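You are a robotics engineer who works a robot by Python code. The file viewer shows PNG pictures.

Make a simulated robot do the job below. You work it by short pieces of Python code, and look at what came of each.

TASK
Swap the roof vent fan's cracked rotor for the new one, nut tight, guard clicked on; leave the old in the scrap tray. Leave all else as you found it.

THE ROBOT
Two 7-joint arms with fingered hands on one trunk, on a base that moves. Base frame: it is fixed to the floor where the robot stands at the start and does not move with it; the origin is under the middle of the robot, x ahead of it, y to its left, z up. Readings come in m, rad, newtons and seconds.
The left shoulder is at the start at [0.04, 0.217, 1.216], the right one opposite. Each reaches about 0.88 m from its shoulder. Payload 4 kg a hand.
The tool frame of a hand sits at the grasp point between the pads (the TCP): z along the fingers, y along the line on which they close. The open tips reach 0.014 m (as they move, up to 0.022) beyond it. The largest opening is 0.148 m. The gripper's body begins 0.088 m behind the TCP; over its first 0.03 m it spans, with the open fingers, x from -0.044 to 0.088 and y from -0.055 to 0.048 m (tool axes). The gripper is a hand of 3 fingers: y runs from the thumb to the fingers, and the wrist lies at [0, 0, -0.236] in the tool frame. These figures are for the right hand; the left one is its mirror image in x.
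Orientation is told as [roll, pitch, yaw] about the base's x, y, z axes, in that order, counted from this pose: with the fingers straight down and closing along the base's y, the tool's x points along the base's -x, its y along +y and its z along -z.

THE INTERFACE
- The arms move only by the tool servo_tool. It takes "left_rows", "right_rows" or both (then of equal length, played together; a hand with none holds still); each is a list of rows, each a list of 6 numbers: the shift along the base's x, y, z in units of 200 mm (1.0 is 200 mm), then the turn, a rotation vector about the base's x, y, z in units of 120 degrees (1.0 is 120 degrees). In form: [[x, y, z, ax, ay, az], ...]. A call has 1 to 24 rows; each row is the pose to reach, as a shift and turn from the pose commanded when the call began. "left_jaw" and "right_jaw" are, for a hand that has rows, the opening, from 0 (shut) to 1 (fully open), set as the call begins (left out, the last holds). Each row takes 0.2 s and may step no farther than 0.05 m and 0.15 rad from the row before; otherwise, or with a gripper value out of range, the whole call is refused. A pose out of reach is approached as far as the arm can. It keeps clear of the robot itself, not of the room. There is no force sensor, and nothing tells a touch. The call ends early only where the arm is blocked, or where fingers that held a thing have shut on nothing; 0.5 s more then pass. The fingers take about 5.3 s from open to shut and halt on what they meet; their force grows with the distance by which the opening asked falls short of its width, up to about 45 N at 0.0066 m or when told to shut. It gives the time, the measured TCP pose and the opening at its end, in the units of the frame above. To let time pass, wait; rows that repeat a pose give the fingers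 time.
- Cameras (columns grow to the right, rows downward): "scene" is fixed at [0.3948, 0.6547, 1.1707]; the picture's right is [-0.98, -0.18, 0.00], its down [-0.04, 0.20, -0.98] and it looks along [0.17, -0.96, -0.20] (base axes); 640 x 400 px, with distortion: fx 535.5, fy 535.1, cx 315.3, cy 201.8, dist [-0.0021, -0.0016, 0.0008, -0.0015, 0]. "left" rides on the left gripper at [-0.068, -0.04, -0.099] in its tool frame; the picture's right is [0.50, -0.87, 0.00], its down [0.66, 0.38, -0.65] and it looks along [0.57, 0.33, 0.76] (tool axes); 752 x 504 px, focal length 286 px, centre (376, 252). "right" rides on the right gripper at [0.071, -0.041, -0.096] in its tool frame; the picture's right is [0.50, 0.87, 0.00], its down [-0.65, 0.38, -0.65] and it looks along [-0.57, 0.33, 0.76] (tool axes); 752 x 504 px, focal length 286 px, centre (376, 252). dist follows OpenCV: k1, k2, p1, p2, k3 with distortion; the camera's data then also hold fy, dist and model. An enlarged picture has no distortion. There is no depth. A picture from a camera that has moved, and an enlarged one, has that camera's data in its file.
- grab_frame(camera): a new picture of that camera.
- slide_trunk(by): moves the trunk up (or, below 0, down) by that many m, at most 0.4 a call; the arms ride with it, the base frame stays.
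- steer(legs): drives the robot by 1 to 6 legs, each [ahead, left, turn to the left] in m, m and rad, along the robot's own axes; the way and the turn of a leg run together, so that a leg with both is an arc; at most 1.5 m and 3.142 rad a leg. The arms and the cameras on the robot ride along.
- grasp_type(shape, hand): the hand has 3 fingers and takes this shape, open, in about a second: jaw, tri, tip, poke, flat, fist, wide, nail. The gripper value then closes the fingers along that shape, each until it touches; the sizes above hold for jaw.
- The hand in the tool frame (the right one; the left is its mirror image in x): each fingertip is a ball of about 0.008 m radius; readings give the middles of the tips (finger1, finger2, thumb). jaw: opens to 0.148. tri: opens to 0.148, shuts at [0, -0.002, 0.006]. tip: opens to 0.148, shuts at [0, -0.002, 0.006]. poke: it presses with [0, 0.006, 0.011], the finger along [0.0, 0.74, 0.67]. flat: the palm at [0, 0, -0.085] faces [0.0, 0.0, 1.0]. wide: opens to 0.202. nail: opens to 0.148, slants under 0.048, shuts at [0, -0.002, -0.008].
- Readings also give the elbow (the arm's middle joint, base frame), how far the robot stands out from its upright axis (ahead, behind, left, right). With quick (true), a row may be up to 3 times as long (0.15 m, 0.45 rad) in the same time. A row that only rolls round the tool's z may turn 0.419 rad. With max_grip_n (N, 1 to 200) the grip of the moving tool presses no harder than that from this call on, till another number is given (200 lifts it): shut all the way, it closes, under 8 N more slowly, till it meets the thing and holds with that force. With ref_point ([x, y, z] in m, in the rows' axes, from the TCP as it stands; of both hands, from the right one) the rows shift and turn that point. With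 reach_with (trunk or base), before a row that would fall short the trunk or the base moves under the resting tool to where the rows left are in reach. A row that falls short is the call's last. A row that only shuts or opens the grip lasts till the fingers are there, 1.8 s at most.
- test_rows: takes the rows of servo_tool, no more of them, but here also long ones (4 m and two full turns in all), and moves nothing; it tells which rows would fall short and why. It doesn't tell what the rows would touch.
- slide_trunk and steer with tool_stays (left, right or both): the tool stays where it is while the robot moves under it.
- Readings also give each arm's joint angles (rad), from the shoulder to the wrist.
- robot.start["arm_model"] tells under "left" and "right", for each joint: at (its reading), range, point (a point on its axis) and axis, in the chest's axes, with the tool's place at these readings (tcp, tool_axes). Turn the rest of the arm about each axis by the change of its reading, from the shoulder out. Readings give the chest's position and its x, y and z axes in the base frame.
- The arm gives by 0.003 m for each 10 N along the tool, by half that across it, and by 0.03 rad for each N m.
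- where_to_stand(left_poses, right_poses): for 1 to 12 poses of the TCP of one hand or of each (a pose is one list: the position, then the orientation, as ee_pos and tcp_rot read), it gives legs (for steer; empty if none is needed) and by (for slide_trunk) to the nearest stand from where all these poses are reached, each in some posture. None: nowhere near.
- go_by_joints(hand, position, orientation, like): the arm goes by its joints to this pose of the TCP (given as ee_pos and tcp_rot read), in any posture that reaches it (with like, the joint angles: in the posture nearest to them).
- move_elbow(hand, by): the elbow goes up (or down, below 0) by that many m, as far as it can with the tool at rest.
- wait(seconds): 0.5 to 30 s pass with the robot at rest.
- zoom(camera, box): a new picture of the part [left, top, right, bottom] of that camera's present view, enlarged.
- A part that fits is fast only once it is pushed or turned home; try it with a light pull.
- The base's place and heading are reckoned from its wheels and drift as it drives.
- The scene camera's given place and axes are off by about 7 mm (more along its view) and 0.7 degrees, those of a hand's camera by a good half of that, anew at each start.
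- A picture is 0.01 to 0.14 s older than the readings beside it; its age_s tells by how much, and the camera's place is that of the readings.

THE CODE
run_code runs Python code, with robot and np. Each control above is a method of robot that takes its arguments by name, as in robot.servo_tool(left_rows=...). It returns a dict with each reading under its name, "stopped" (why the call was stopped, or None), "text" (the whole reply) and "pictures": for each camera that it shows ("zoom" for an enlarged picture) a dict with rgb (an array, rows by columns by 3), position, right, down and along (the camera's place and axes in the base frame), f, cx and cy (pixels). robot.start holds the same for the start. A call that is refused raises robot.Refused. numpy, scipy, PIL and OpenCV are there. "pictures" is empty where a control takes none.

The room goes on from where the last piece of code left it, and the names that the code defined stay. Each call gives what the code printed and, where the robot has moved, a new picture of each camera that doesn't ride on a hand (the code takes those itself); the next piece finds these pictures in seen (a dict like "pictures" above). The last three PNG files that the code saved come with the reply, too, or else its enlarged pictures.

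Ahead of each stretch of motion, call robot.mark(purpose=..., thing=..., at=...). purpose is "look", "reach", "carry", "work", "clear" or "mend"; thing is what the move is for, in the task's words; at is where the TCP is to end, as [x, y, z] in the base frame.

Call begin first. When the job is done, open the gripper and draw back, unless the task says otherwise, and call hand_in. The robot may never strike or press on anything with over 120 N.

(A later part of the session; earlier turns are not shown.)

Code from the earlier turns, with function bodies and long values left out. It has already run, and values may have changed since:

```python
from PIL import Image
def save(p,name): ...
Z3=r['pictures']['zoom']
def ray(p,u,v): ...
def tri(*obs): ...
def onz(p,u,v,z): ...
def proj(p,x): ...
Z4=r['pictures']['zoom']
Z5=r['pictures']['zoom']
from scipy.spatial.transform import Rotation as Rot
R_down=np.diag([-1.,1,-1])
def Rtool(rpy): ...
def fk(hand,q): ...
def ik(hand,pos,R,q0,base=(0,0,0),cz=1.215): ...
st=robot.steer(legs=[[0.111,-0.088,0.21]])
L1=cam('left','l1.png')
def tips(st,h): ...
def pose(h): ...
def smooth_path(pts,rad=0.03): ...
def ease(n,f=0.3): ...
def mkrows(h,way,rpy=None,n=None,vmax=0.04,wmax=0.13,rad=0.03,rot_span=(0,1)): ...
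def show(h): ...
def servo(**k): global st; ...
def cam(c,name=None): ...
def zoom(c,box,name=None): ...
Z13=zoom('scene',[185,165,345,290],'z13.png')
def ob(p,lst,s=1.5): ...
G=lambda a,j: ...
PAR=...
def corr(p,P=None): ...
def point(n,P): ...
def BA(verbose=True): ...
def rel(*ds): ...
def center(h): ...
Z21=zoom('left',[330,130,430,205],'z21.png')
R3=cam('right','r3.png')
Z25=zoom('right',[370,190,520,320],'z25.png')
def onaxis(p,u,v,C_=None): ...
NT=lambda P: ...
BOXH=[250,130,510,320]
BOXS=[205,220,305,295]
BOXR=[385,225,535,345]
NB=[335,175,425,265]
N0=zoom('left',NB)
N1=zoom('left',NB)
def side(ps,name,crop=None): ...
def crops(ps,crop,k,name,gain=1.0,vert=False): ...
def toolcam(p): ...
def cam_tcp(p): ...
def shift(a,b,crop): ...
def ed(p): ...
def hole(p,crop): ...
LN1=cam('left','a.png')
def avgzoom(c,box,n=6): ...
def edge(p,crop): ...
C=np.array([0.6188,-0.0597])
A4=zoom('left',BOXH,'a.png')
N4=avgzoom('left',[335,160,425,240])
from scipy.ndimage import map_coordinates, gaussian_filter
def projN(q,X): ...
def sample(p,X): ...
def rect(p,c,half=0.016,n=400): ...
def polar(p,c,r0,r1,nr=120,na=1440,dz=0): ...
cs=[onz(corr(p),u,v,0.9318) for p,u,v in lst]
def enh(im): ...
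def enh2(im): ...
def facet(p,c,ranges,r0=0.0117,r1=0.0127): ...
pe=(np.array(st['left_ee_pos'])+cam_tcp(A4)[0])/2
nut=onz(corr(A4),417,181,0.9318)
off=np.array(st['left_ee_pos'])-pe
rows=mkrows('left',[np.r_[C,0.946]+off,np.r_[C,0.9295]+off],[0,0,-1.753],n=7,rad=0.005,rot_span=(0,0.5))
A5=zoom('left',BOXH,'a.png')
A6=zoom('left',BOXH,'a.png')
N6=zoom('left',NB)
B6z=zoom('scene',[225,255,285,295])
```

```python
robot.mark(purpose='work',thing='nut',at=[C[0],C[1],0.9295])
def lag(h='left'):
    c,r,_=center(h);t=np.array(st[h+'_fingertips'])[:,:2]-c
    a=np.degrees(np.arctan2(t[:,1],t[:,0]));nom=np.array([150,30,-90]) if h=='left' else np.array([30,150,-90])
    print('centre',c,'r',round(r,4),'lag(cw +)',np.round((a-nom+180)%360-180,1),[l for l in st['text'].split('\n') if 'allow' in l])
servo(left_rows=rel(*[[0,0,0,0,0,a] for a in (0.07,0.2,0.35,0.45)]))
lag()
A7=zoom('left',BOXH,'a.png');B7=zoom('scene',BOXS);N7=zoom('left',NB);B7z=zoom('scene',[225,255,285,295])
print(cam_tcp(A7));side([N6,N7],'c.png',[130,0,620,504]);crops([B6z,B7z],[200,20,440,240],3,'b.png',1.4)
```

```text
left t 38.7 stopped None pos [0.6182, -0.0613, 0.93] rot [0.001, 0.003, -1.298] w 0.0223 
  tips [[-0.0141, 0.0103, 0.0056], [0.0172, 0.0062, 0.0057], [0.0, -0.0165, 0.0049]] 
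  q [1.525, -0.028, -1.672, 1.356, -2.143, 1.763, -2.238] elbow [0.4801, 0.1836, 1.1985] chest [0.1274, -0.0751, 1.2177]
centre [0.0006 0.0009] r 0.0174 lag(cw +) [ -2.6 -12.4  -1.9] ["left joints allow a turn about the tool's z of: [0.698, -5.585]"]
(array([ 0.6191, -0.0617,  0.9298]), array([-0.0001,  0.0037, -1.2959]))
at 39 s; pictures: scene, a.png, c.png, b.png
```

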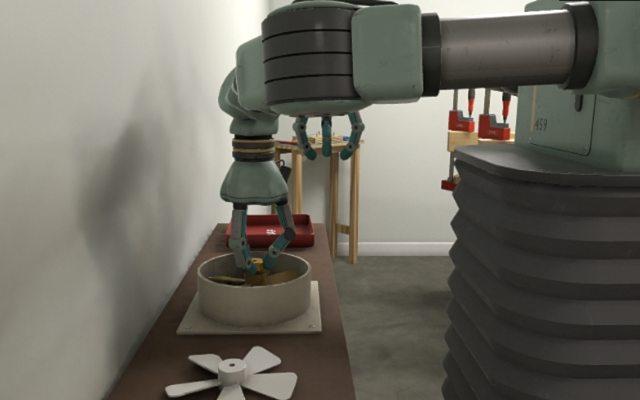

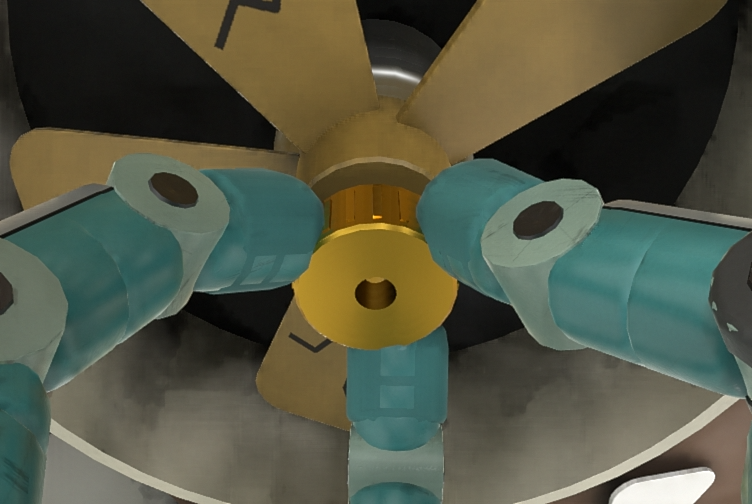

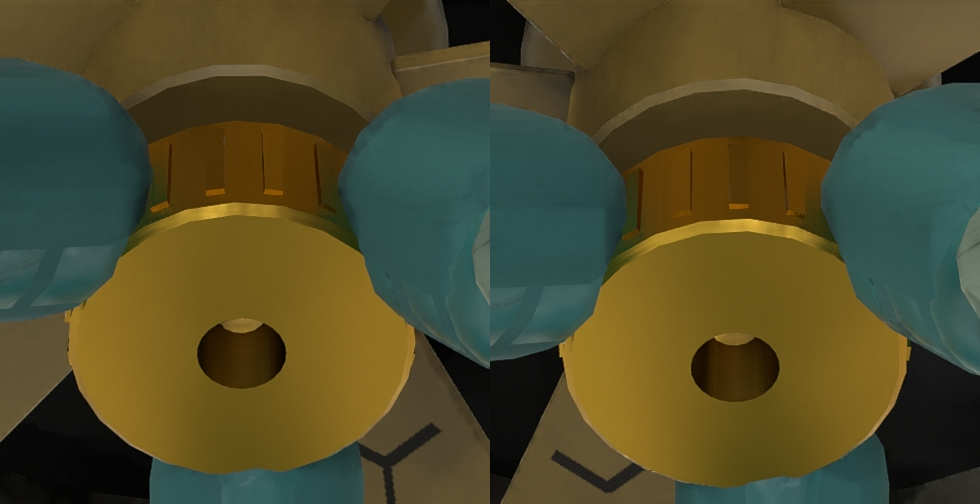

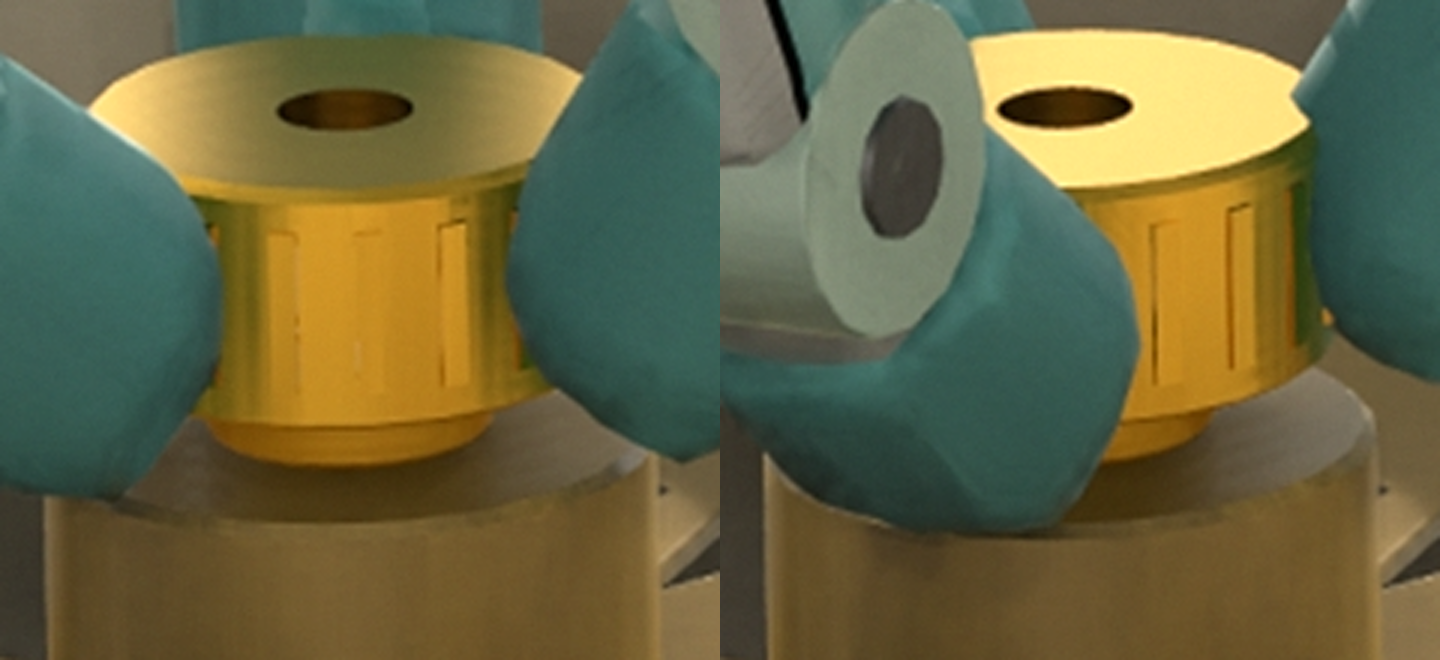

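```python
def spinrows(total,dz=0.0,wmax=0.38,dxy=(0,0)):
    for n in range(3,25):
        e=ease(n,0.2);a=e*total
        if np.abs(np.diff(np.r_[0,a])).max()<=wmax: break
    return rel(*[[dxy[0]*s,dxy[1]*s,dz*s,0,0,total*s] for s in e])
rows=spinrows(5.1,0.001)
print(len(rows),robot.test_rows(left_rows=rows)['text'])
servo(left_rows=rows,max_grip_n=10)
lag()
A8=zoom('left',BOXH,'a.png');B8=zoom('scene',BOXS,'c.png');B8z=zoom('scene',[225,255,285,295])
print(cam_tcp(A8));crops([B6z,B8z],[200,0,440,240],3,'b.png',1.4)
```

```text
17 every row is in reach
left fingertips at the last pose, as now bent (base frame): [[0.613, -0.076, 0.926], [0.634, -0.053, 0.926], [0.607, -0.046, 0.926]]
left t 42.6 stopped None pos [0.6172, -0.0579, 0.9315] rot [-0.003, 0.003, -2.475] w 0.0227 
  tips [[-0.0161, 0.0103, 0.005], [0.0158, 0.0101, 0.0059], [0.0, -0.0165, 0.0049]] 
  q [1.335, -0.033, -1.384, 1.356, -2.574, 2.112, 2.649] elbow [0.4704, 0.1801, 1.1407] chest [0.1273, -0.0732, 1.2181]
centre [-0.0002  0.0016] r 0.0181 lag(cw +) [ 1.3 -2.1  0.6] ["left joints allow a turn about the tool's z of: [5.934, -0.524]"]
(array([ 0.6188, -0.061 ,  0.9314]), array([-0.0037,  0.0048, -2.4756]))
at 43 s; pictures: scene, a.png, c.png, b.png
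```

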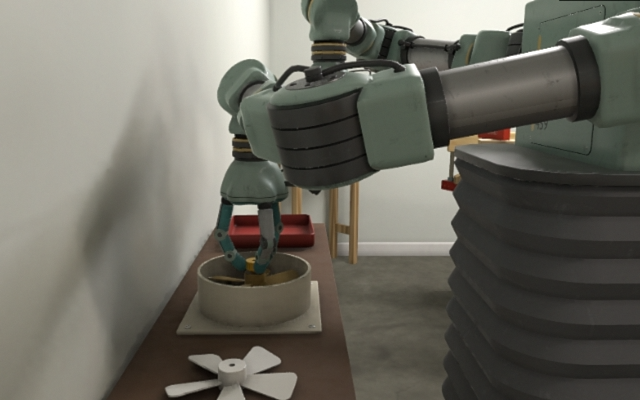

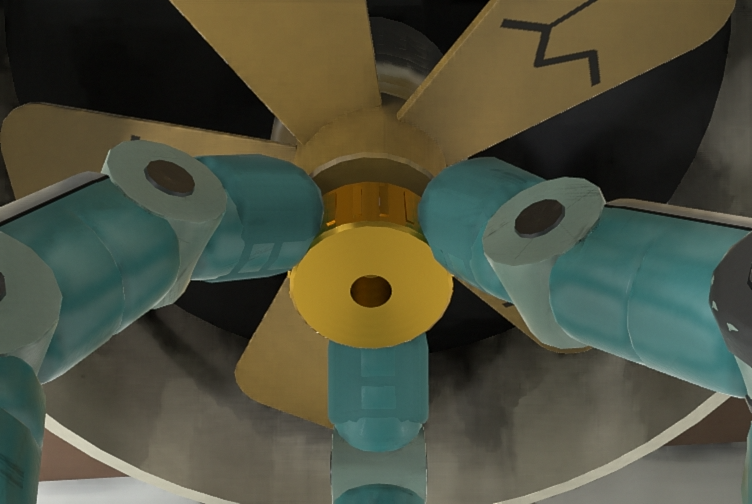

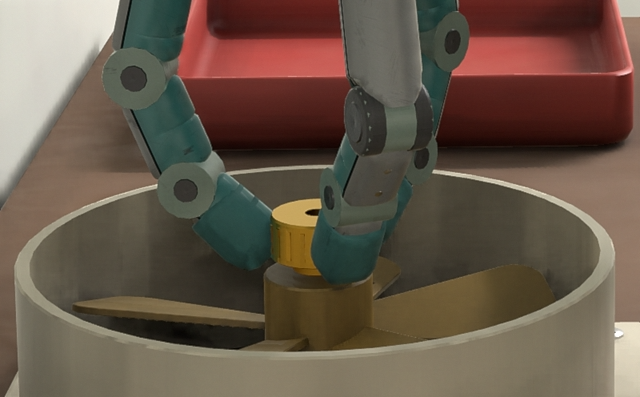

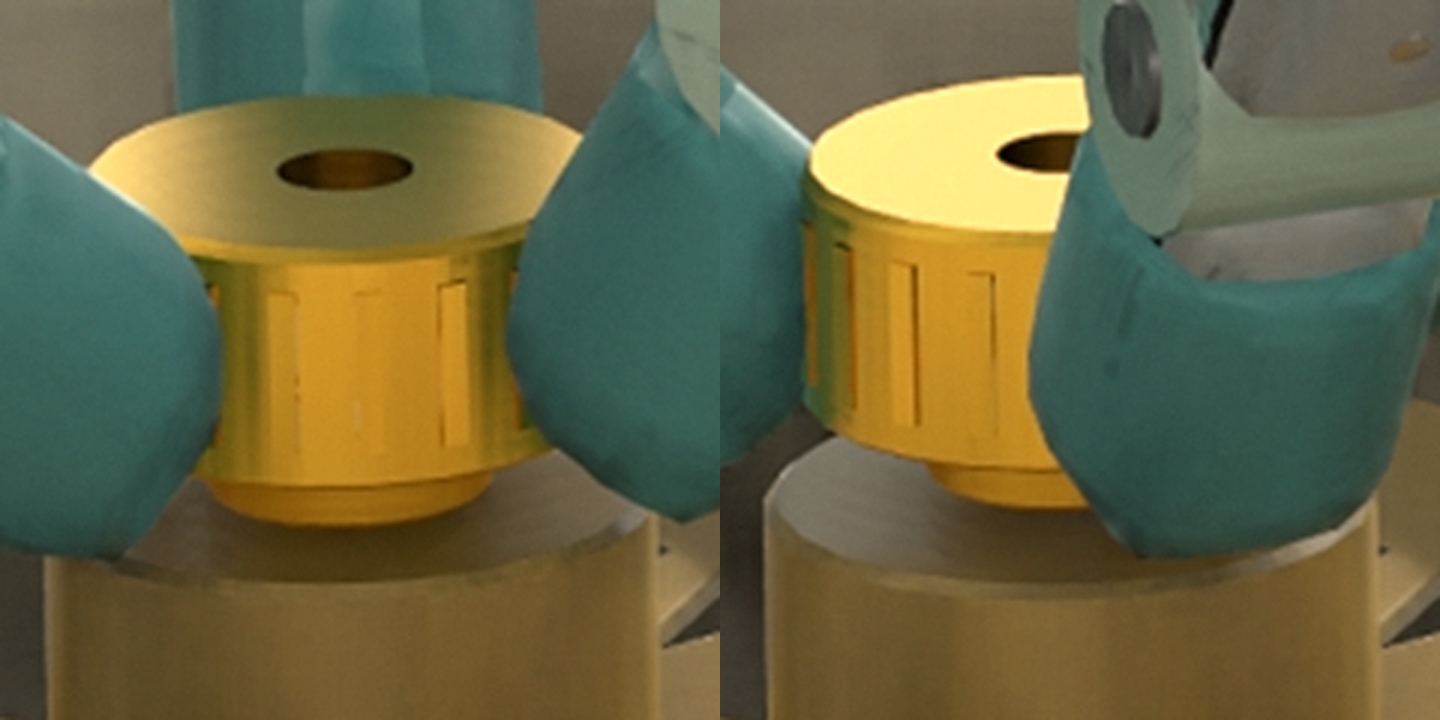

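```python
SZ=[225,250,285,290]
def nut_z(p,x0=296,x1=312):
    im=np.asarray(p['rgb']).astype(float)[:,x0:x1].mean(1)
    brass=(im[:,0]>im[:,2]*1.35)&(im[:,0]>100)
    g=im[:,1];best=None
    for v in range(20,200):
        s=min(g[v-11:v-8].mean(),g[v+9:v+12].mean())-g[v-3:v+4].mean()
        if brass[v-10] and brass[v+10] and (best is None or s>best[0]): best=(s,v)
    if best is None: return None
    v=best[1];w=np.clip(min(g[v-12],g[v+12])*0.85-g[v-11:v+12],0,None);w=np.minimum(w,w.max()*0.6)
    vc=(w*np.arange(v-11,v+12)).sum()/w.sum()+0.5
    return round(float(onaxis(p,315,vc)[2]),5)
NZ0=nut_z(B6z);print(NZ0,nut_z(B7z)-NZ0,nut_z(B8z)-NZ0)
turned=5.71
def stroke_off(back,fwd,drop,rise):
    global turned,Bz,A
    r=rel([0,0,0],[0,0,0])+spinrows(-back,-drop,0.41)
    servo(left_rows=r,left_jaw=0.245)
    servo(left_rows=rel([0,0,0],[0,0,0],[0,0,0])+spinrows(fwd,rise,0.40),left_jaw=0.11,max_grip_n=10)
    turned+=fwd;lag()
    A=zoom('left',BOXH,'a.png');Bz=zoom('scene',SZ,'b.png')
    z=nut_z(Bz);print('turns',turned/2/np.pi,'rise mm',None if z is None else (z-NZ0)*1000)
stroke_off(5.6,5.6,0.0005,0.0019)
```

```text
code35:12: RuntimeWarning: invalid value encountered in scalar divide
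  vc=(w*np.arange(v-11,v+12)).sum()/w.sum()+0.5
nan nan nan
left t 47.8 stopped None pos [0.6178, -0.0585, 0.9309] rot [-0.002, 0.003, -1.799] w 0.0353 
  tips [[-0.023, 0.0132, 0.0064], [0.0225, 0.013, 0.0063], [0.0002, -0.0265, 0.0062]] 
  q [1.7, -0.066, -1.941, 1.358, -1.782, 1.464, -2.639] elbow [0.4793, 0.171, 1.2571] chest [0.1259, -0.0748, 1.2199]
left t 53.0 stopped None pos [0.618, -0.058, 0.9311] rot [-0.003, -0.003, -2.478] w 0.0223 
  tips [[-0.018, 0.0093, 0.0059], [0.0159, 0.01, 0.0048], [-0.0002, -0.0171, 0.0056]] 
  q [1.356, -0.028, -1.408, 1.36, -2.525, 2.079, 2.672] elbow [0.469, 0.1815, 1.1459] chest [0.1268, -0.0744, 1.2196]
centre [-0.0009  0.0016] r 0.0188 lag(cw +) [ 5.9 -3.5  2.1] ["left joints allow a turn about the tool's z of: [5.934, -0.524]"]
turns 1.800042406369336 rise mm nan
at 53 s; pictures: scene, a.png, b.png
```

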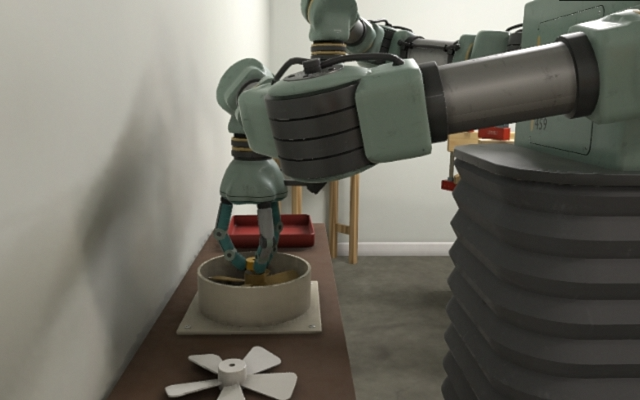

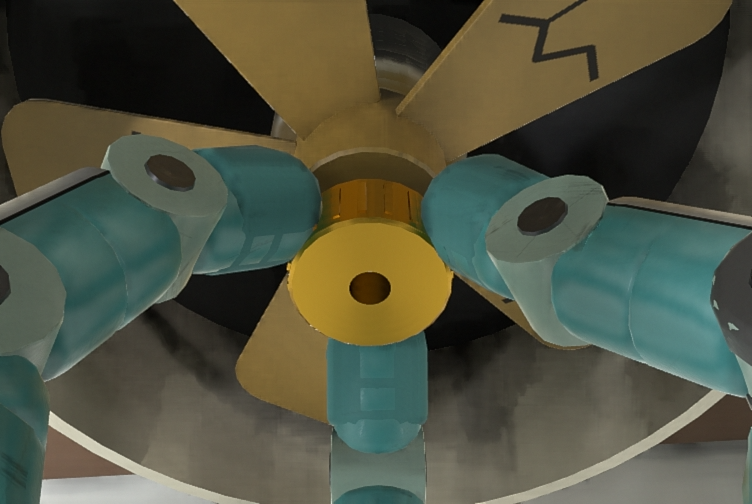

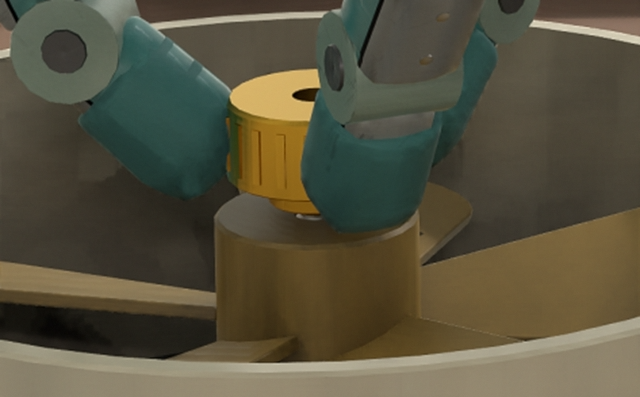

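```python
def nut_z(p,x0=298,x1=312):
    im=np.asarray(p['rgb']).astype(float)[:,x0:x1].mean(1);g=im[:,1]
    v0=int(proj(corr(p),np.r_[C,0.9318])[1]);best=None
    for v in range(max(13,v0-75),v0+8):
        s=min(g[v-11:v-8].mean(),g[v+9:v+12].mean())-g[v-3:v+4].mean()
        if best is None or s>best[0]: best=(s,v)
    v=best[1];w=np.clip(min(g[v-11],g[v+11])*0.9-g[v-10:v+11],0,None);w=np.minimum(w,w.max()*0.7)
    vc=(w*np.arange(v-10,v+11)).sum()/w.sum()+0.5
    return round(float(onaxis(p,315,vc)[2]),5)
NZ0=nut_z(B6z);print(NZ0,nut_z(B7z)-NZ0,nut_z(B8z)-NZ0,nut_z(Bz)-NZ0)
```

```text
0.93189 9.00000000000345e-05 0.0008799999999999919 0.0017500000000000293
at 53 s; pictures: none, as the robot has not moved
```

```python
stroke_off(5.7,5.7,0.001,0.0025)
```

```text
left t 58.2 stopped None pos [0.6186, -0.059, 0.9318] rot [-0.003, 0.001, -1.898] w 0.0361 
  tips [[-0.023, 0.0124, 0.0064], [0.0231, 0.0128, 0.0058], [-0.0007, -0.0261, 0.0051]] 
  q [1.712, -0.073, -1.958, 1.349, -1.749, 1.449, -2.744] elbow [0.4802, 0.1665, 1.2592] chest [0.1263, -0.0745, 1.2191]
left t 63.7 stopped None pos [0.6198, -0.0593, 0.9335] rot [0.003, 0.001, -2.472] w 0.0224 
  tips [[-0.0164, 0.0097, 0.0066], [0.0154, 0.0082, 0.0057], [0.0006, -0.0178, 0.005]] 
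  q [1.356, -0.024, -1.408, 1.367, -2.524, 2.072, 2.683] elbow [0.4689, 0.1813, 1.1464] chest [0.1273, -0.0752, 1.2195]
centre [-0.0009  0.0003] r 0.0181 lag(cw +) [-1.3 -4.1  4.8] ["left joints allow a turn about the tool's z of: [5.934, -0.524]"]
turns 2.7072255819931392 rise mm 2.6399999999999757
at 64 s; pictures: scene, a.png, b.png
```

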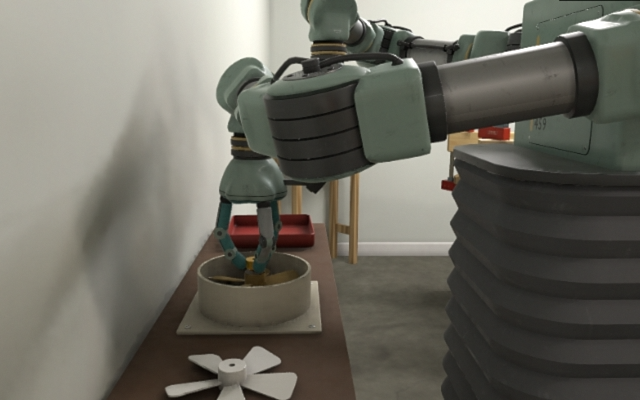

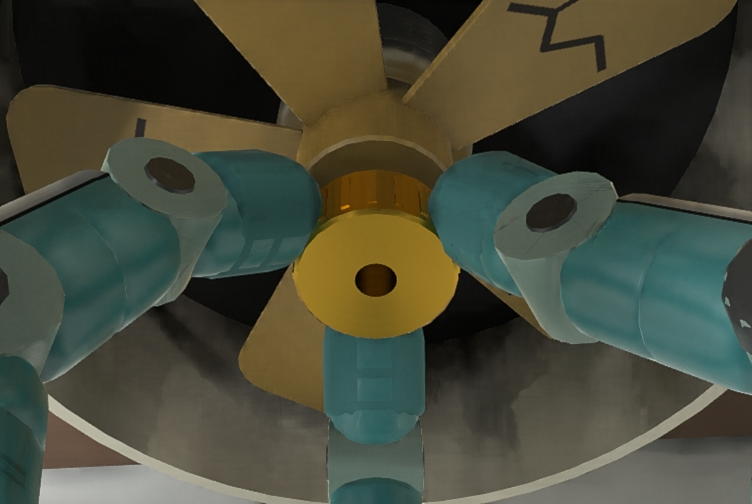

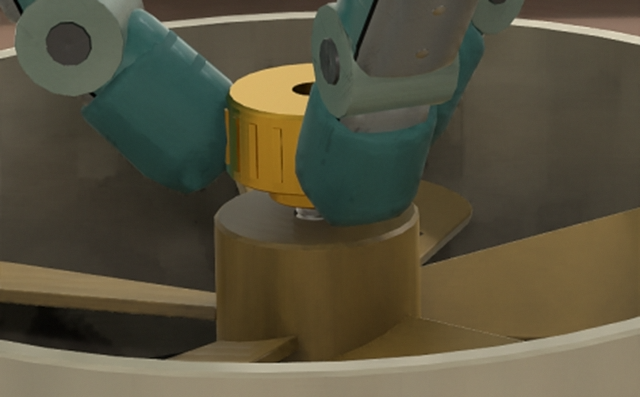

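```python
stroke_off(5.7,5.7,0.0013,0.0025)
```

```text
left t 68.9 stopped None pos [0.6185, -0.0593, 0.9331] rot [0.002, 0.002, -1.902] w 0.0361 
  tips [[-0.0223, 0.0137, 0.0057], [0.0237, 0.0137, 0.0053], [-0.0007, -0.0258, 0.0055]] 
  q [1.707, -0.066, -1.953, 1.361, -1.765, 1.447, -2.735] elbow [0.4777, 0.1707, 1.2611] chest [0.1263, -0.0755, 1.222]
left t 74.4 stopped None pos [0.6175, -0.0578, 0.9343] rot [0.001, 0.001, -2.476] w 0.0218 
  tips [[-0.0169, 0.0091, 0.0058], [0.0154, 0.0091, 0.0058], [0.0001, -0.0171, 0.0056]] 
  q [1.375, -0.023, -1.431, 1.365, -2.487, 2.049, 2.698] elbow [0.4708, 0.183, 1.1543] chest [0.1273, -0.0756, 1.2183]
centre [-0.0007  0.001 ] r 0.0181 lag(cw +) [ 3.3 -3.3  2.7] ["left joints allow a turn about the tool's z of: [5.934, -0.524]"]
turns 3.6144087576169426 rise mm 3.5199999999999676
at 74 s; pictures: scene, a.png, b.png
```

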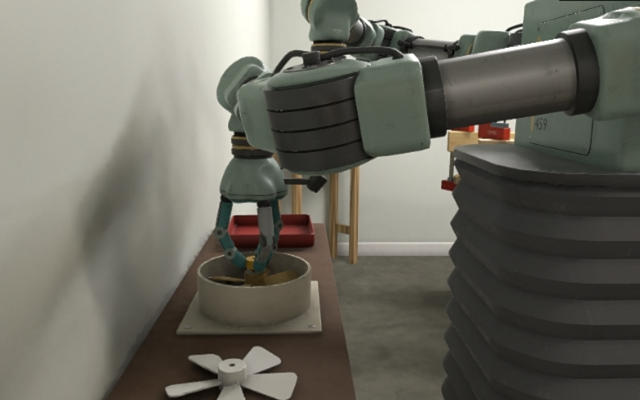

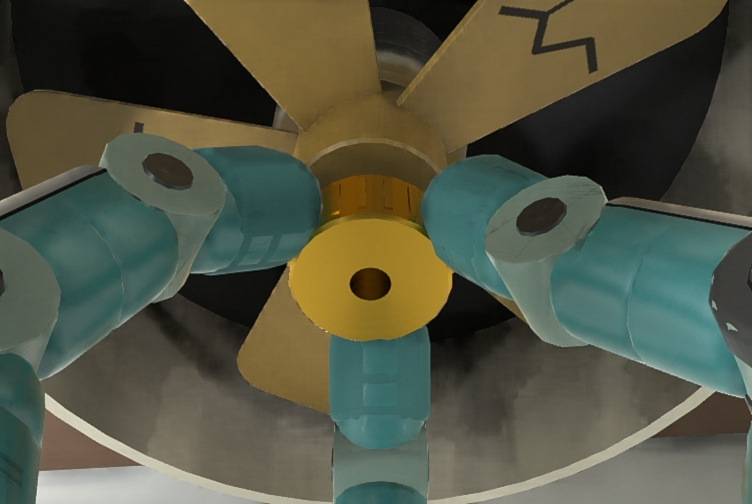

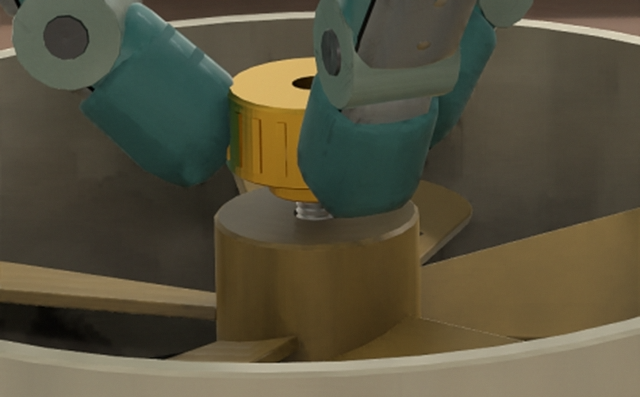

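```python
stroke_off(5.8,5.8,0.0015,0.0025)
```

```text
left t 79.6 stopped None pos [0.6184, -0.0593, 0.9353] rot [-0.005, -0.001, -2.0] w 0.0378 
  tips [[-0.0224, 0.0126, 0.0055], [0.0227, 0.0128, 0.0058], [0.0001, -0.0269, 0.0046]] 
  q [1.709, -0.068, -1.944, 1.354, -1.765, 1.463, -2.847] elbow [0.4795, 0.1695, 1.2602] chest [0.1252, -0.0762, 1.2194]
left t 85.3 stopped None pos [0.6186, -0.0595, 0.9358] rot [0.001, 0.0, -2.475] w 0.0221 
  tips [[-0.0162, 0.0064, 0.0063], [0.0159, 0.0077, 0.0063], [-0.0001, -0.0181, 0.0056]] 
  q [1.388, -0.024, -1.442, 1.36, -2.464, 2.039, 2.705] elbow [0.4746, 0.1819, 1.156] chest [0.1255, -0.0763, 1.2191]
centre [ 0.0002 -0.0004] r 0.0177 lag(cw +) [ 7.4 -2.8 -0.8] ["left joints allow a turn about the tool's z of: [5.934, -0.524]"]
turns 4.537507427549936 rise mm 5.580000000000029
at 85 s; pictures: scene, a.png, b.png
```

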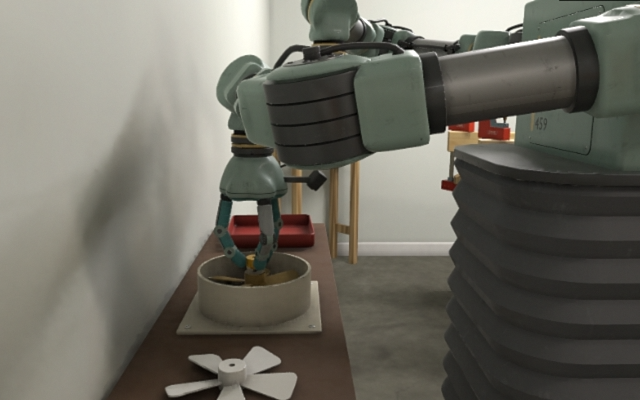

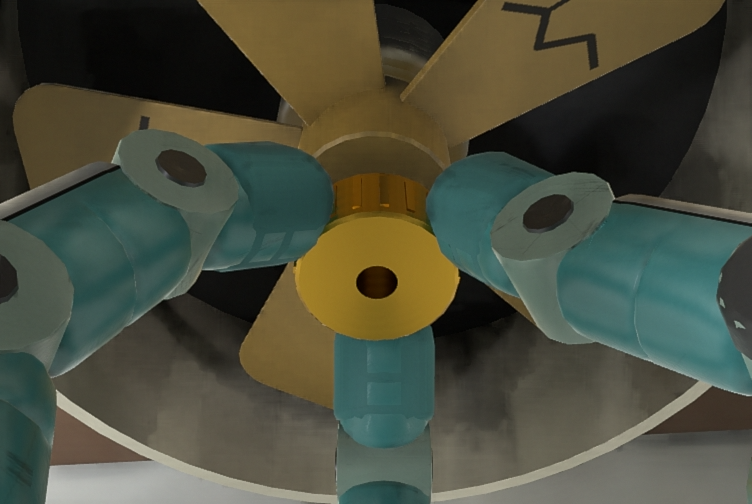

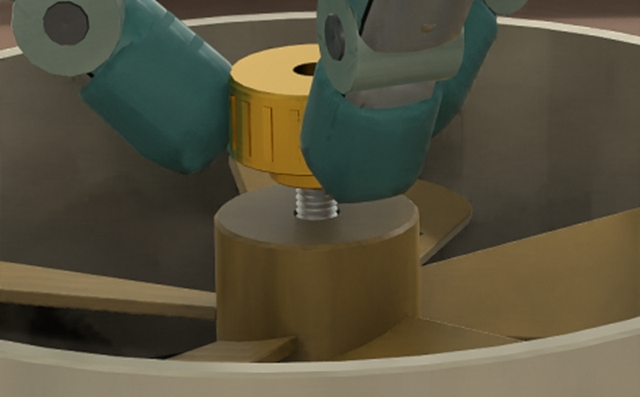

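```python
ANUT=A;BNUT=Bz
CMD={'left':np.array([0.6190,-0.0597,0.9360]),'right':None}
CMDR={'left':Rtool([0,0,-2.475]),'right':Rtool(st['right_tcp_rot'])}
HIST={'left':[],'right':[]}
CMD['right']=np.array(st['right_ee_pos'])
def servo(**k):
    global st
    st=robot.servo_tool(**k)
    for h in('left','right'):
        if h+'_rows' in k:
            r=np.array(k[h+'_rows'][-1]);CMD[h]=CMD[h]+r[:3]*0.2;CMDR[h]=Rot.from_rotvec(r[3:]*np.radians(120)).as_matrix()@CMDR[h]
            HIST[h].append(np.array(st[h+'_ee_pos'])-CMD[h])
            show(h);print('  cmd',CMD[h],Rot.from_matrix(CMDR[h]@R_down.T).as_euler('xyz'),'meas-cmd',HIST[h][-1])
    if 'short' in st['text']: print(st['text'][:400])
    return st
_pose=pose
def mk(h,way,*a,**k):
    global pose
    pose=lambda hh:(CMD[hh].copy(),CMDR[hh].copy())
    try: return mkrows(h,way,*a,**k)
    finally: pose=_pose
robot.mark(purpose='carry',thing='nut',at=[0.619,-0.0597,0.961])
servo(left_rows=rel(*[[0,0,z] for z in (0.002,0.006,0.012,0.019,0.025)]))
lag()
A9=zoom('left',BOXH,'a.png');B9=zoom('scene',[220,235,290,285],'b.png');C9=zoom('right',BOXR,'c.png')
```

```text
left t 86.9 stopped None pos [0.6166, -0.0583, 0.9618] rot [-0.001, -0.004, -2.481] w 0.022 
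  tips [[-0.0154, 0.0076, 0.0045], [0.0171, 0.0065, 0.0057], [-0.0001, -0.0181, 0.0056]] 
  q [1.435, -0.021, -1.431, 1.377, -2.436, 2.075, 2.695] elbow [0.4734, 0.1878, 1.1748] chest [0.1252, -0.076, 1.2191]
  cmd [ 0.619  -0.0597  0.961 ] [ 0.     0.    -2.475] meas-cmd [-0.0024  0.0014  0.0008]
centre [ 0.0006 -0.0003] r 0.0178 lag(cw +) [ 3.8 -7.7 -2.3] ["left joints allow a turn about the tool's z of: [5.934, -0.524]"]
at 87 s; pictures: scene, a.png, b.png, c.png
```

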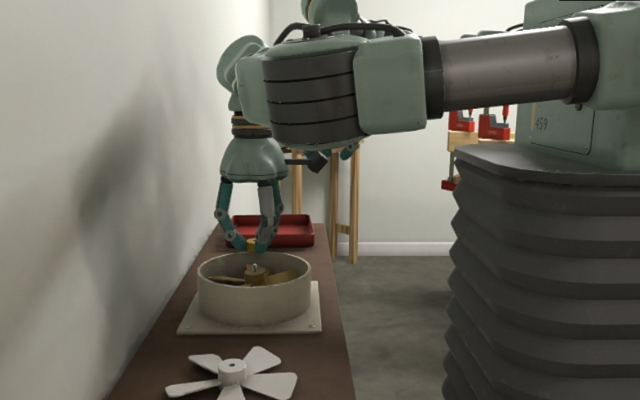

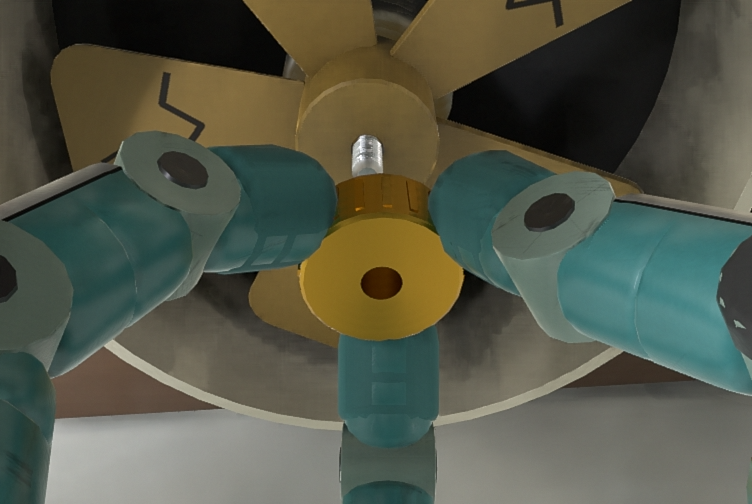

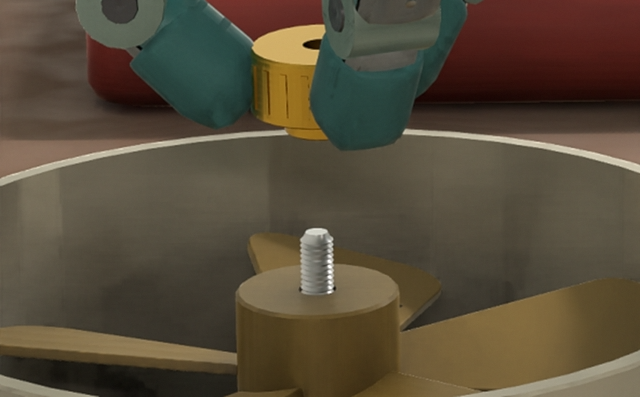

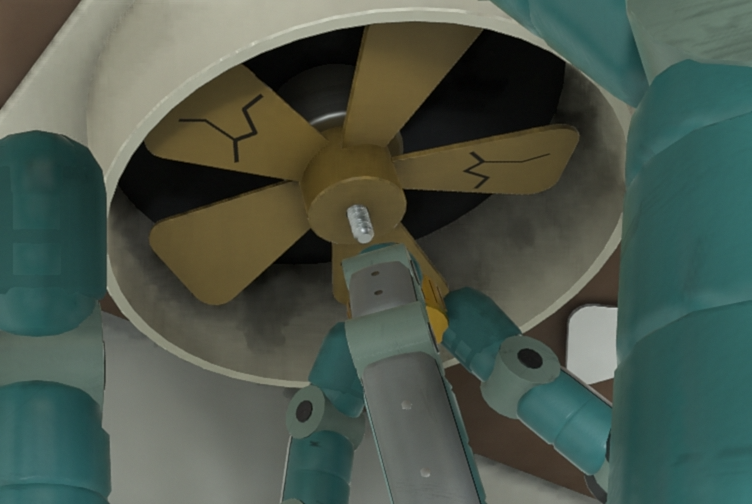

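```python
print('shaft tip',onaxis(B9,317,231),'hub top',onaxis(B9,318,290),tri((corr(B9),317,231),(corr(C9),363,236)))
L9=cam('left')
H=PAR['hub'].copy()
a=rect(LN1,np.r_[C,0.904],0.085,600);b=rect(L1,np.r_[H[:2],0.876],0.085,600);c=rect(Z25,np.r_[C,0.904],0.085,600);d=rect(Z3,np.r_[H[:2],0.876],0.085,600)
Image.fromarray(np.vstack([np.hstack([a,b]),np.hstack([c,d])]).astype(np.uint8)).save('a.png')
for nm,p,uv in [('tray near-left',R3,(217,36)),('tray far-left',R3,(200,205)),('tray far-right',R3,(0,135))]: print(nm,onz(corr(p),*uv,0.892))
print(onz(corr(Z4),100,147,0.892),onz(corr(Z4),258,420,0.892),onz(corr(Z4),570,235,0.892))
print(tri((corr(Z5),120,120),(corr(Z4),258,420)),tri((corr(Z13),474,218),(corr(R3),215,38)))
print('label',tri((corr(Z5),303,198),(corr(R3),56,72)),tri((corr(Z5),350,197),(corr(R3),68,57)))
```

```text
shaft tip [ 0.6188 -0.0597  0.9269] hub top [ 0.6188 -0.0597  0.9156] (array([ 0.6196, -0.0614,  0.9264]), [0.0003, 0.0003])
tray near-left [ 0.5857 -0.3692  0.892 ]
tray far-left [ 0.7508 -0.3217  0.892 ]
tray far-right [ 0.8013 -0.4937  0.892 ]
[ 0.6407 -0.5381  0.892 ] [ 0.8033 -0.4947  0.892 ] [ 0.5928 -0.3696  0.892 ]
(array([ 0.8046, -0.4951,  0.8921]), [0.0008, 0.0008]) (array([ 0.5897, -0.3698,  0.8924]), [0.0018, 0.0018])
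label (array([ 0.7186, -0.4748,  0.868 ]), [0.0005, 0.0005]) (array([ 0.6955, -0.4665,  0.8714]), [0.0, 0.0])
at 87 s; pictures: a.png
```

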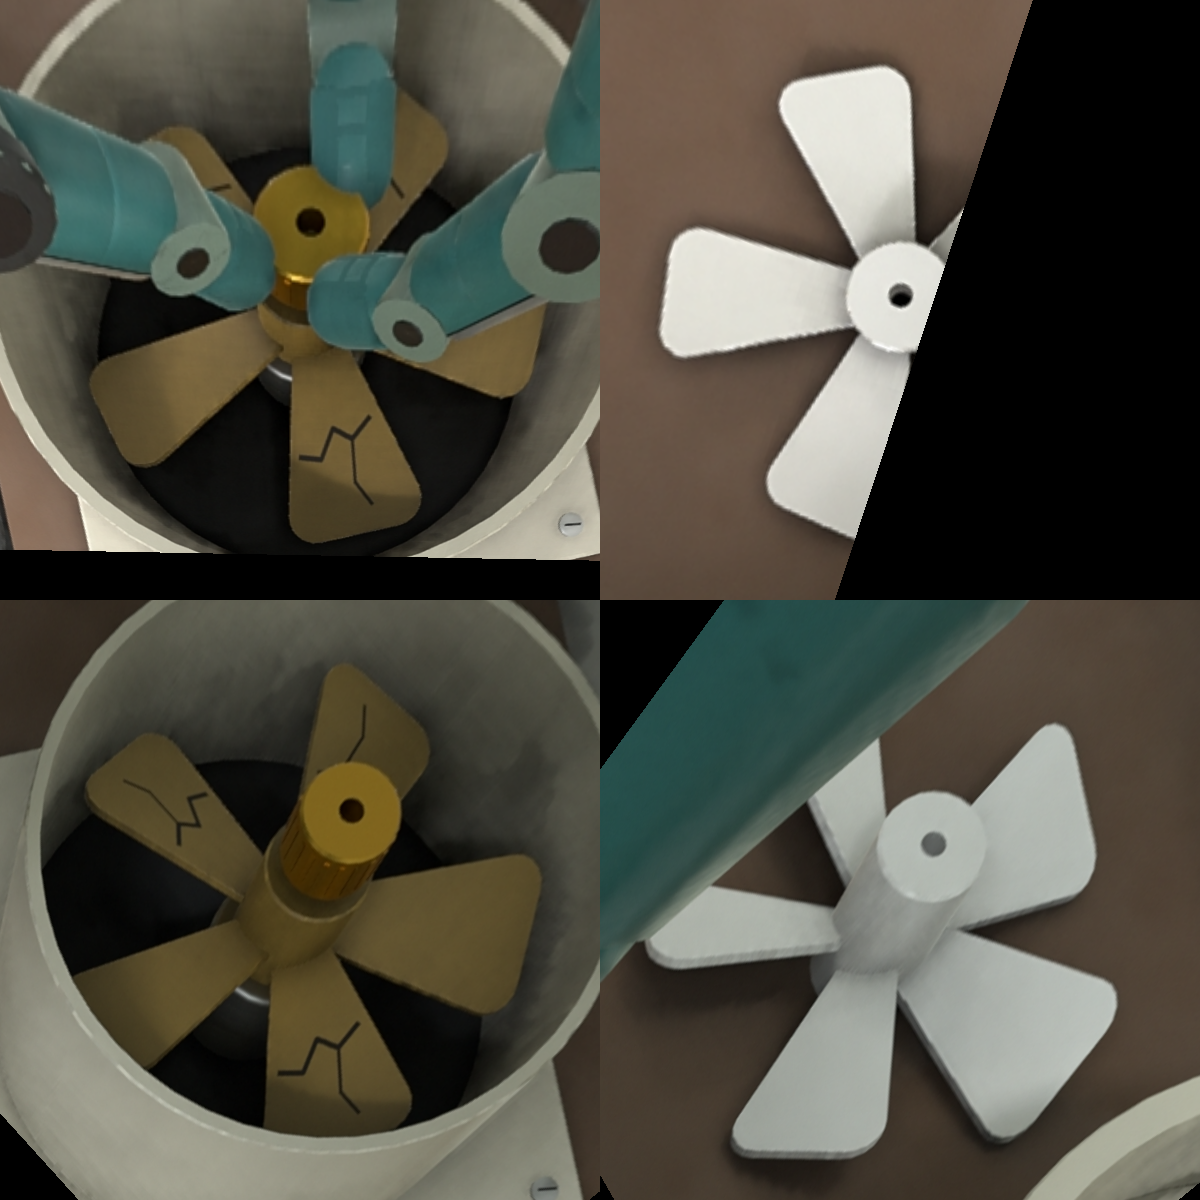

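```python
robot.mark(purpose='reach',thing='cracked rotor',at=[C[0],C[1],0.9165])
PARK=np.array([0.42,0.32,1.01])
lr=mk('left',[[0.619,-0.0597,0.99],PARK],n=16,rad=0.02)
rr=mk('right',[[C[0],C[1],0.985],[C[0],C[1],0.94]],[0,0,0],n=14,rad=0.03)
rr=[[0]*6]*4+rr;lr=lr+[lr[-1]]*2
print(robot.test_rows(left_rows=lr,right_rows=rr)['text'])
servo(left_rows=lr,right_rows=rr,right_jaw=0.30)
D0=zoom('right',BOXH,'a.png');E0=zoom('scene',BOXS,'b.png');A10=zoom('left',BOXH,'c.png')
print(cam_tcp(D0))
```

```text
every row is in reach
left fingertips at the last pose, as now bent (base frame): [[0.41, 0.306, 1.005], [0.436, 0.326, 1.004], [0.407, 0.335, 1.005]]
right fingertips at the last pose, as now bent (base frame): [[0.592, -0.045, 0.934], [0.646, -0.045, 0.934], [0.619, -0.093, 0.934]]
left t 91.9 stopped None pos [0.4175, 0.3227, 1.01] rot [0.001, -0.004, -2.481] w 0.022 
  tips [[-0.0154, 0.0076, 0.0045], [0.0168, 0.0072, 0.0062], [-0.0001, -0.0181, 0.0056]] 
  q [1.449, 1.19, -1.309, 2.225, -2.25, 2.126, 2.32] elbow [0.2035, 0.5029, 1.2055] chest [0.1249, -0.0723, 1.2172]
  cmd [0.42 0.32 1.01] [ 0.     0.    -2.475] meas-cmd [-0.0025  0.0027  0.    ]
right t 91.9 stopped None pos [0.6186, -0.0601, 0.9398] rot [-0.003, -0.002, 0.001] w 0.0443 
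  tips [[0.0259, 0.015, 0.0059], [-0.0259, 0.0144, 0.0056], [0.0, -0.0302, 0.0061]] 
  q [1.447, 0.456, -1.52, 1.747, -2.313, 1.932, 2.443] elbow [0.5633, -0.3398, 1.176] chest [0.1249, -0.0723, 1.2172]
  cmd [ 0.6188 -0.0597  0.94  ] [-0.  0. -0.] meas-cmd [-0.0002 -0.0004 -0.0002]
(array([ 0.6194, -0.0619,  0.9392]), array([-0.0006, -0.0016, -0.0012]))
at 92 s; pictures: scene, a.png, b.png, c.png
```

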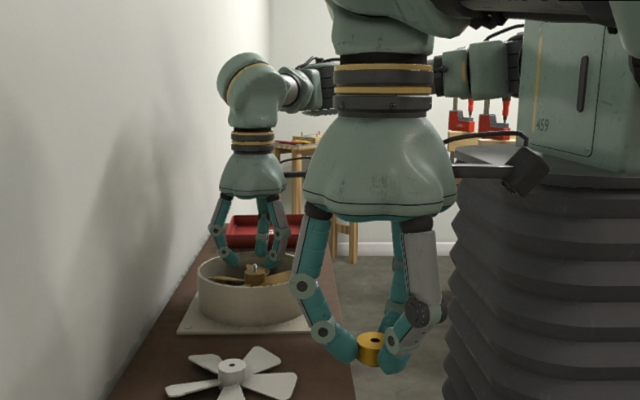

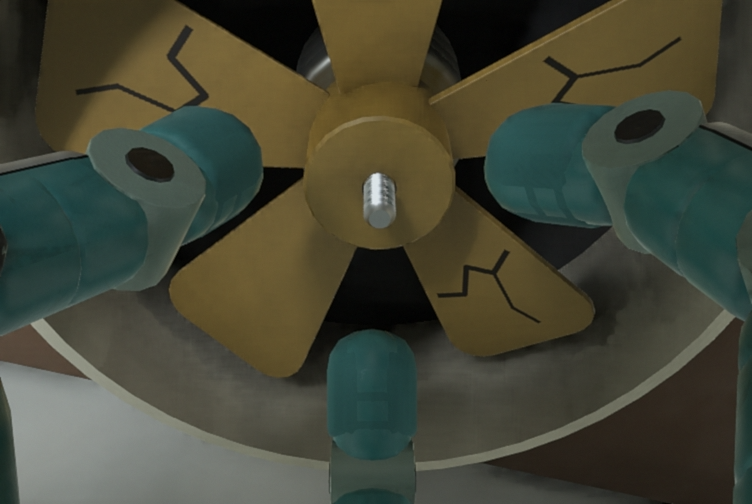

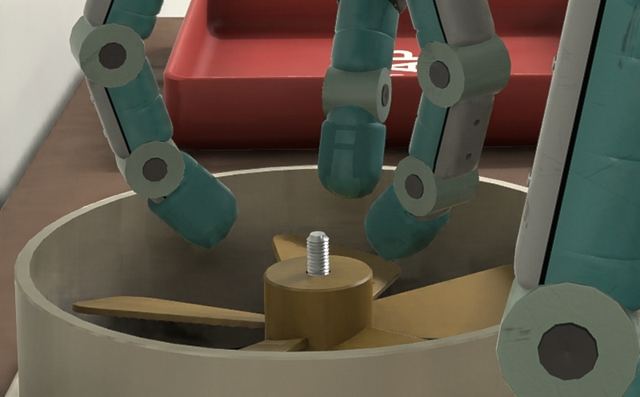

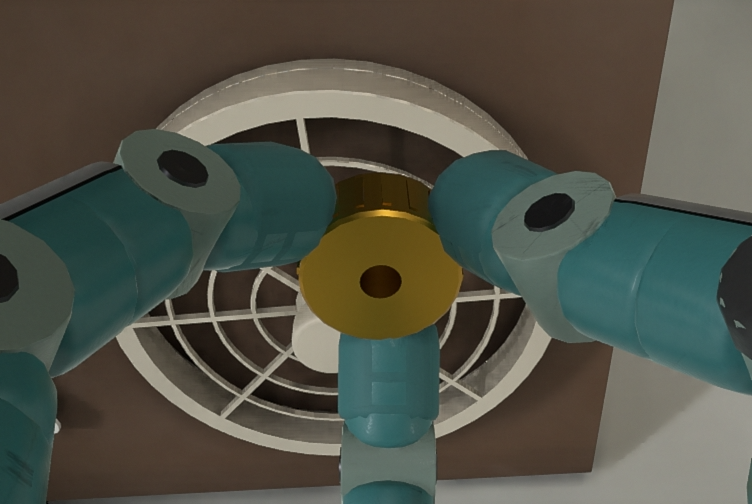

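```python
d=np.array([-0.0005,0.0011,-0.0242])
servo(right_rows=rel(d*[.5,.5,.15],d*[1,1,.45],d*[1,1,.75],d*[1,1,.93],d))
servo(right_rows=rel(*[[0,0,0]]*4),right_jaw=0.135,max_grip_n=14)
lag('right');print(center('right'))
ROT_SEAT=CMD['right'].copy()
D1=zoom('right',BOXH,'a.png');E1=zoom('scene',BOXS,'b.png')
```

```text
right t 93.3 stopped None pos [0.6174, -0.0589, 0.9171] rot [-0.003, -0.002, 0.0] w 0.0443 
  tips [[0.0259, 0.015, 0.0059], [-0.0259, 0.0144, 0.0056], [0.0, -0.0302, 0.0061]] 
  q [1.405, 0.452, -1.531, 1.738, -2.339, 1.901, 2.457] elbow [0.5629, -0.3338, 1.1625] chest [0.1249, -0.0722, 1.2172]
  cmd [ 0.6183 -0.0586  0.9158] [-0.  0. -0.] meas-cmd [-0.0009 -0.0003  0.0013]
right t 94.7 stopped None pos [0.6175, -0.0591, 0.9168] rot [-0.003, -0.002, 0.001] w 0.0273 
  tips [[0.0167, 0.0092, 0.0055], [-0.0179, 0.0104, 0.0048], [0.0, -0.0202, 0.0048]] 
  q [1.403, 0.452, -1.531, 1.738, -2.339, 1.899, 2.457] elbow [0.5621, -0.3358, 1.1619] chest [0.125, -0.0723, 1.2172]
  cmd [ 0.6183 -0.0586  0.9158] [-0.  0. -0.] meas-cmd [-0.0008 -0.0005  0.001 ]
centre [-0.0009 -0.0002] r 0.02 lag(cw +) [-1.9 -2.1  2.7] ["right joints allow a turn about the tool's z of: [0.873, -5.585]"]
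(array([-0.0009, -0.0002]), np.float64(0.02000366829627998), array([ 0.6185, -0.0593,  0.9118]))
at 95 s; pictures: scene, a.png, b.png
```

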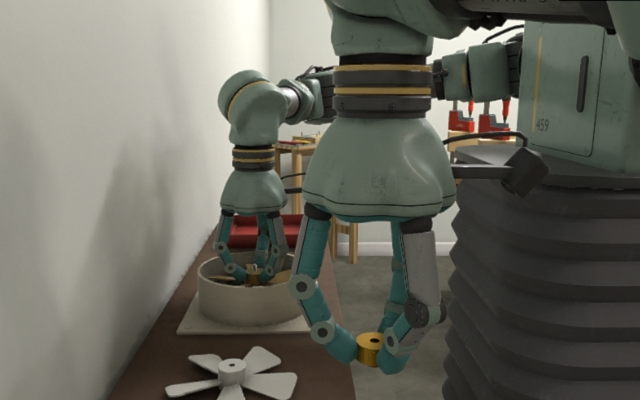

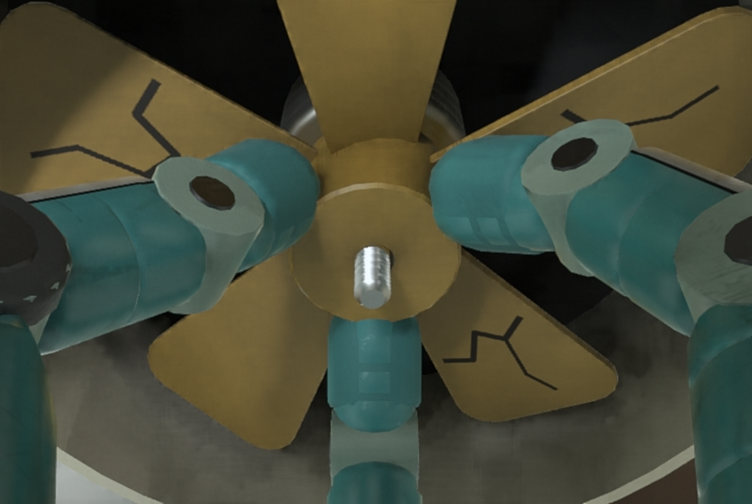

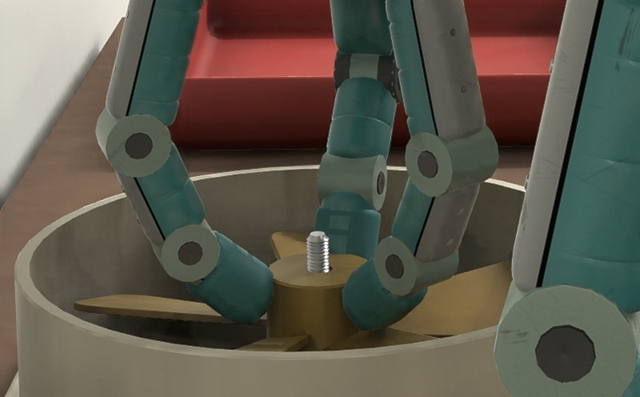

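```python
TRAY=np.array([0.696,-0.431,0.8935])
robot.mark(purpose='carry',thing='cracked rotor',at=TRAY.tolist())
servo(right_rows=rel(*[[0.0005,-0.0002,z] for z in (0.002,0.007,0.014,0.022,0.030,0.037,0.042)]))
lag('right');ROT_HOV=CMD['right'].copy()
D2=zoom('right',BOXH,'a.png');E2=zoom('scene',BOXS,'b.png');E2z=zoom('scene',[220,235,290,285],'c.png')
```

```text
right t 96.7 stopped None pos [0.6195, -0.0593, 0.9573] rot [-0.003, -0.002, 0.001] w 0.0273 
  tips [[0.017, 0.0102, 0.0047], [-0.0183, 0.0104, 0.0047], [0.0, -0.0202, 0.0048]] 
  q [1.478, 0.457, -1.511, 1.752, -2.293, 1.958, 2.435] elbow [0.5683, -0.3361, 1.1877] chest [0.125, -0.0723, 1.2172]
  cmd [ 0.6188 -0.0588  0.9578] [-0.  0. -0.] meas-cmd [ 0.0007 -0.0005 -0.0005]
centre [-0.0007  0.0001] r 0.0204 lag(cw +) [-0.4 -0.2  2. ] ["right joints allow a turn about the tool's z of: [0.873, -5.585]"]
at 97 s; pictures: scene, a.png, b.png, c.png
```

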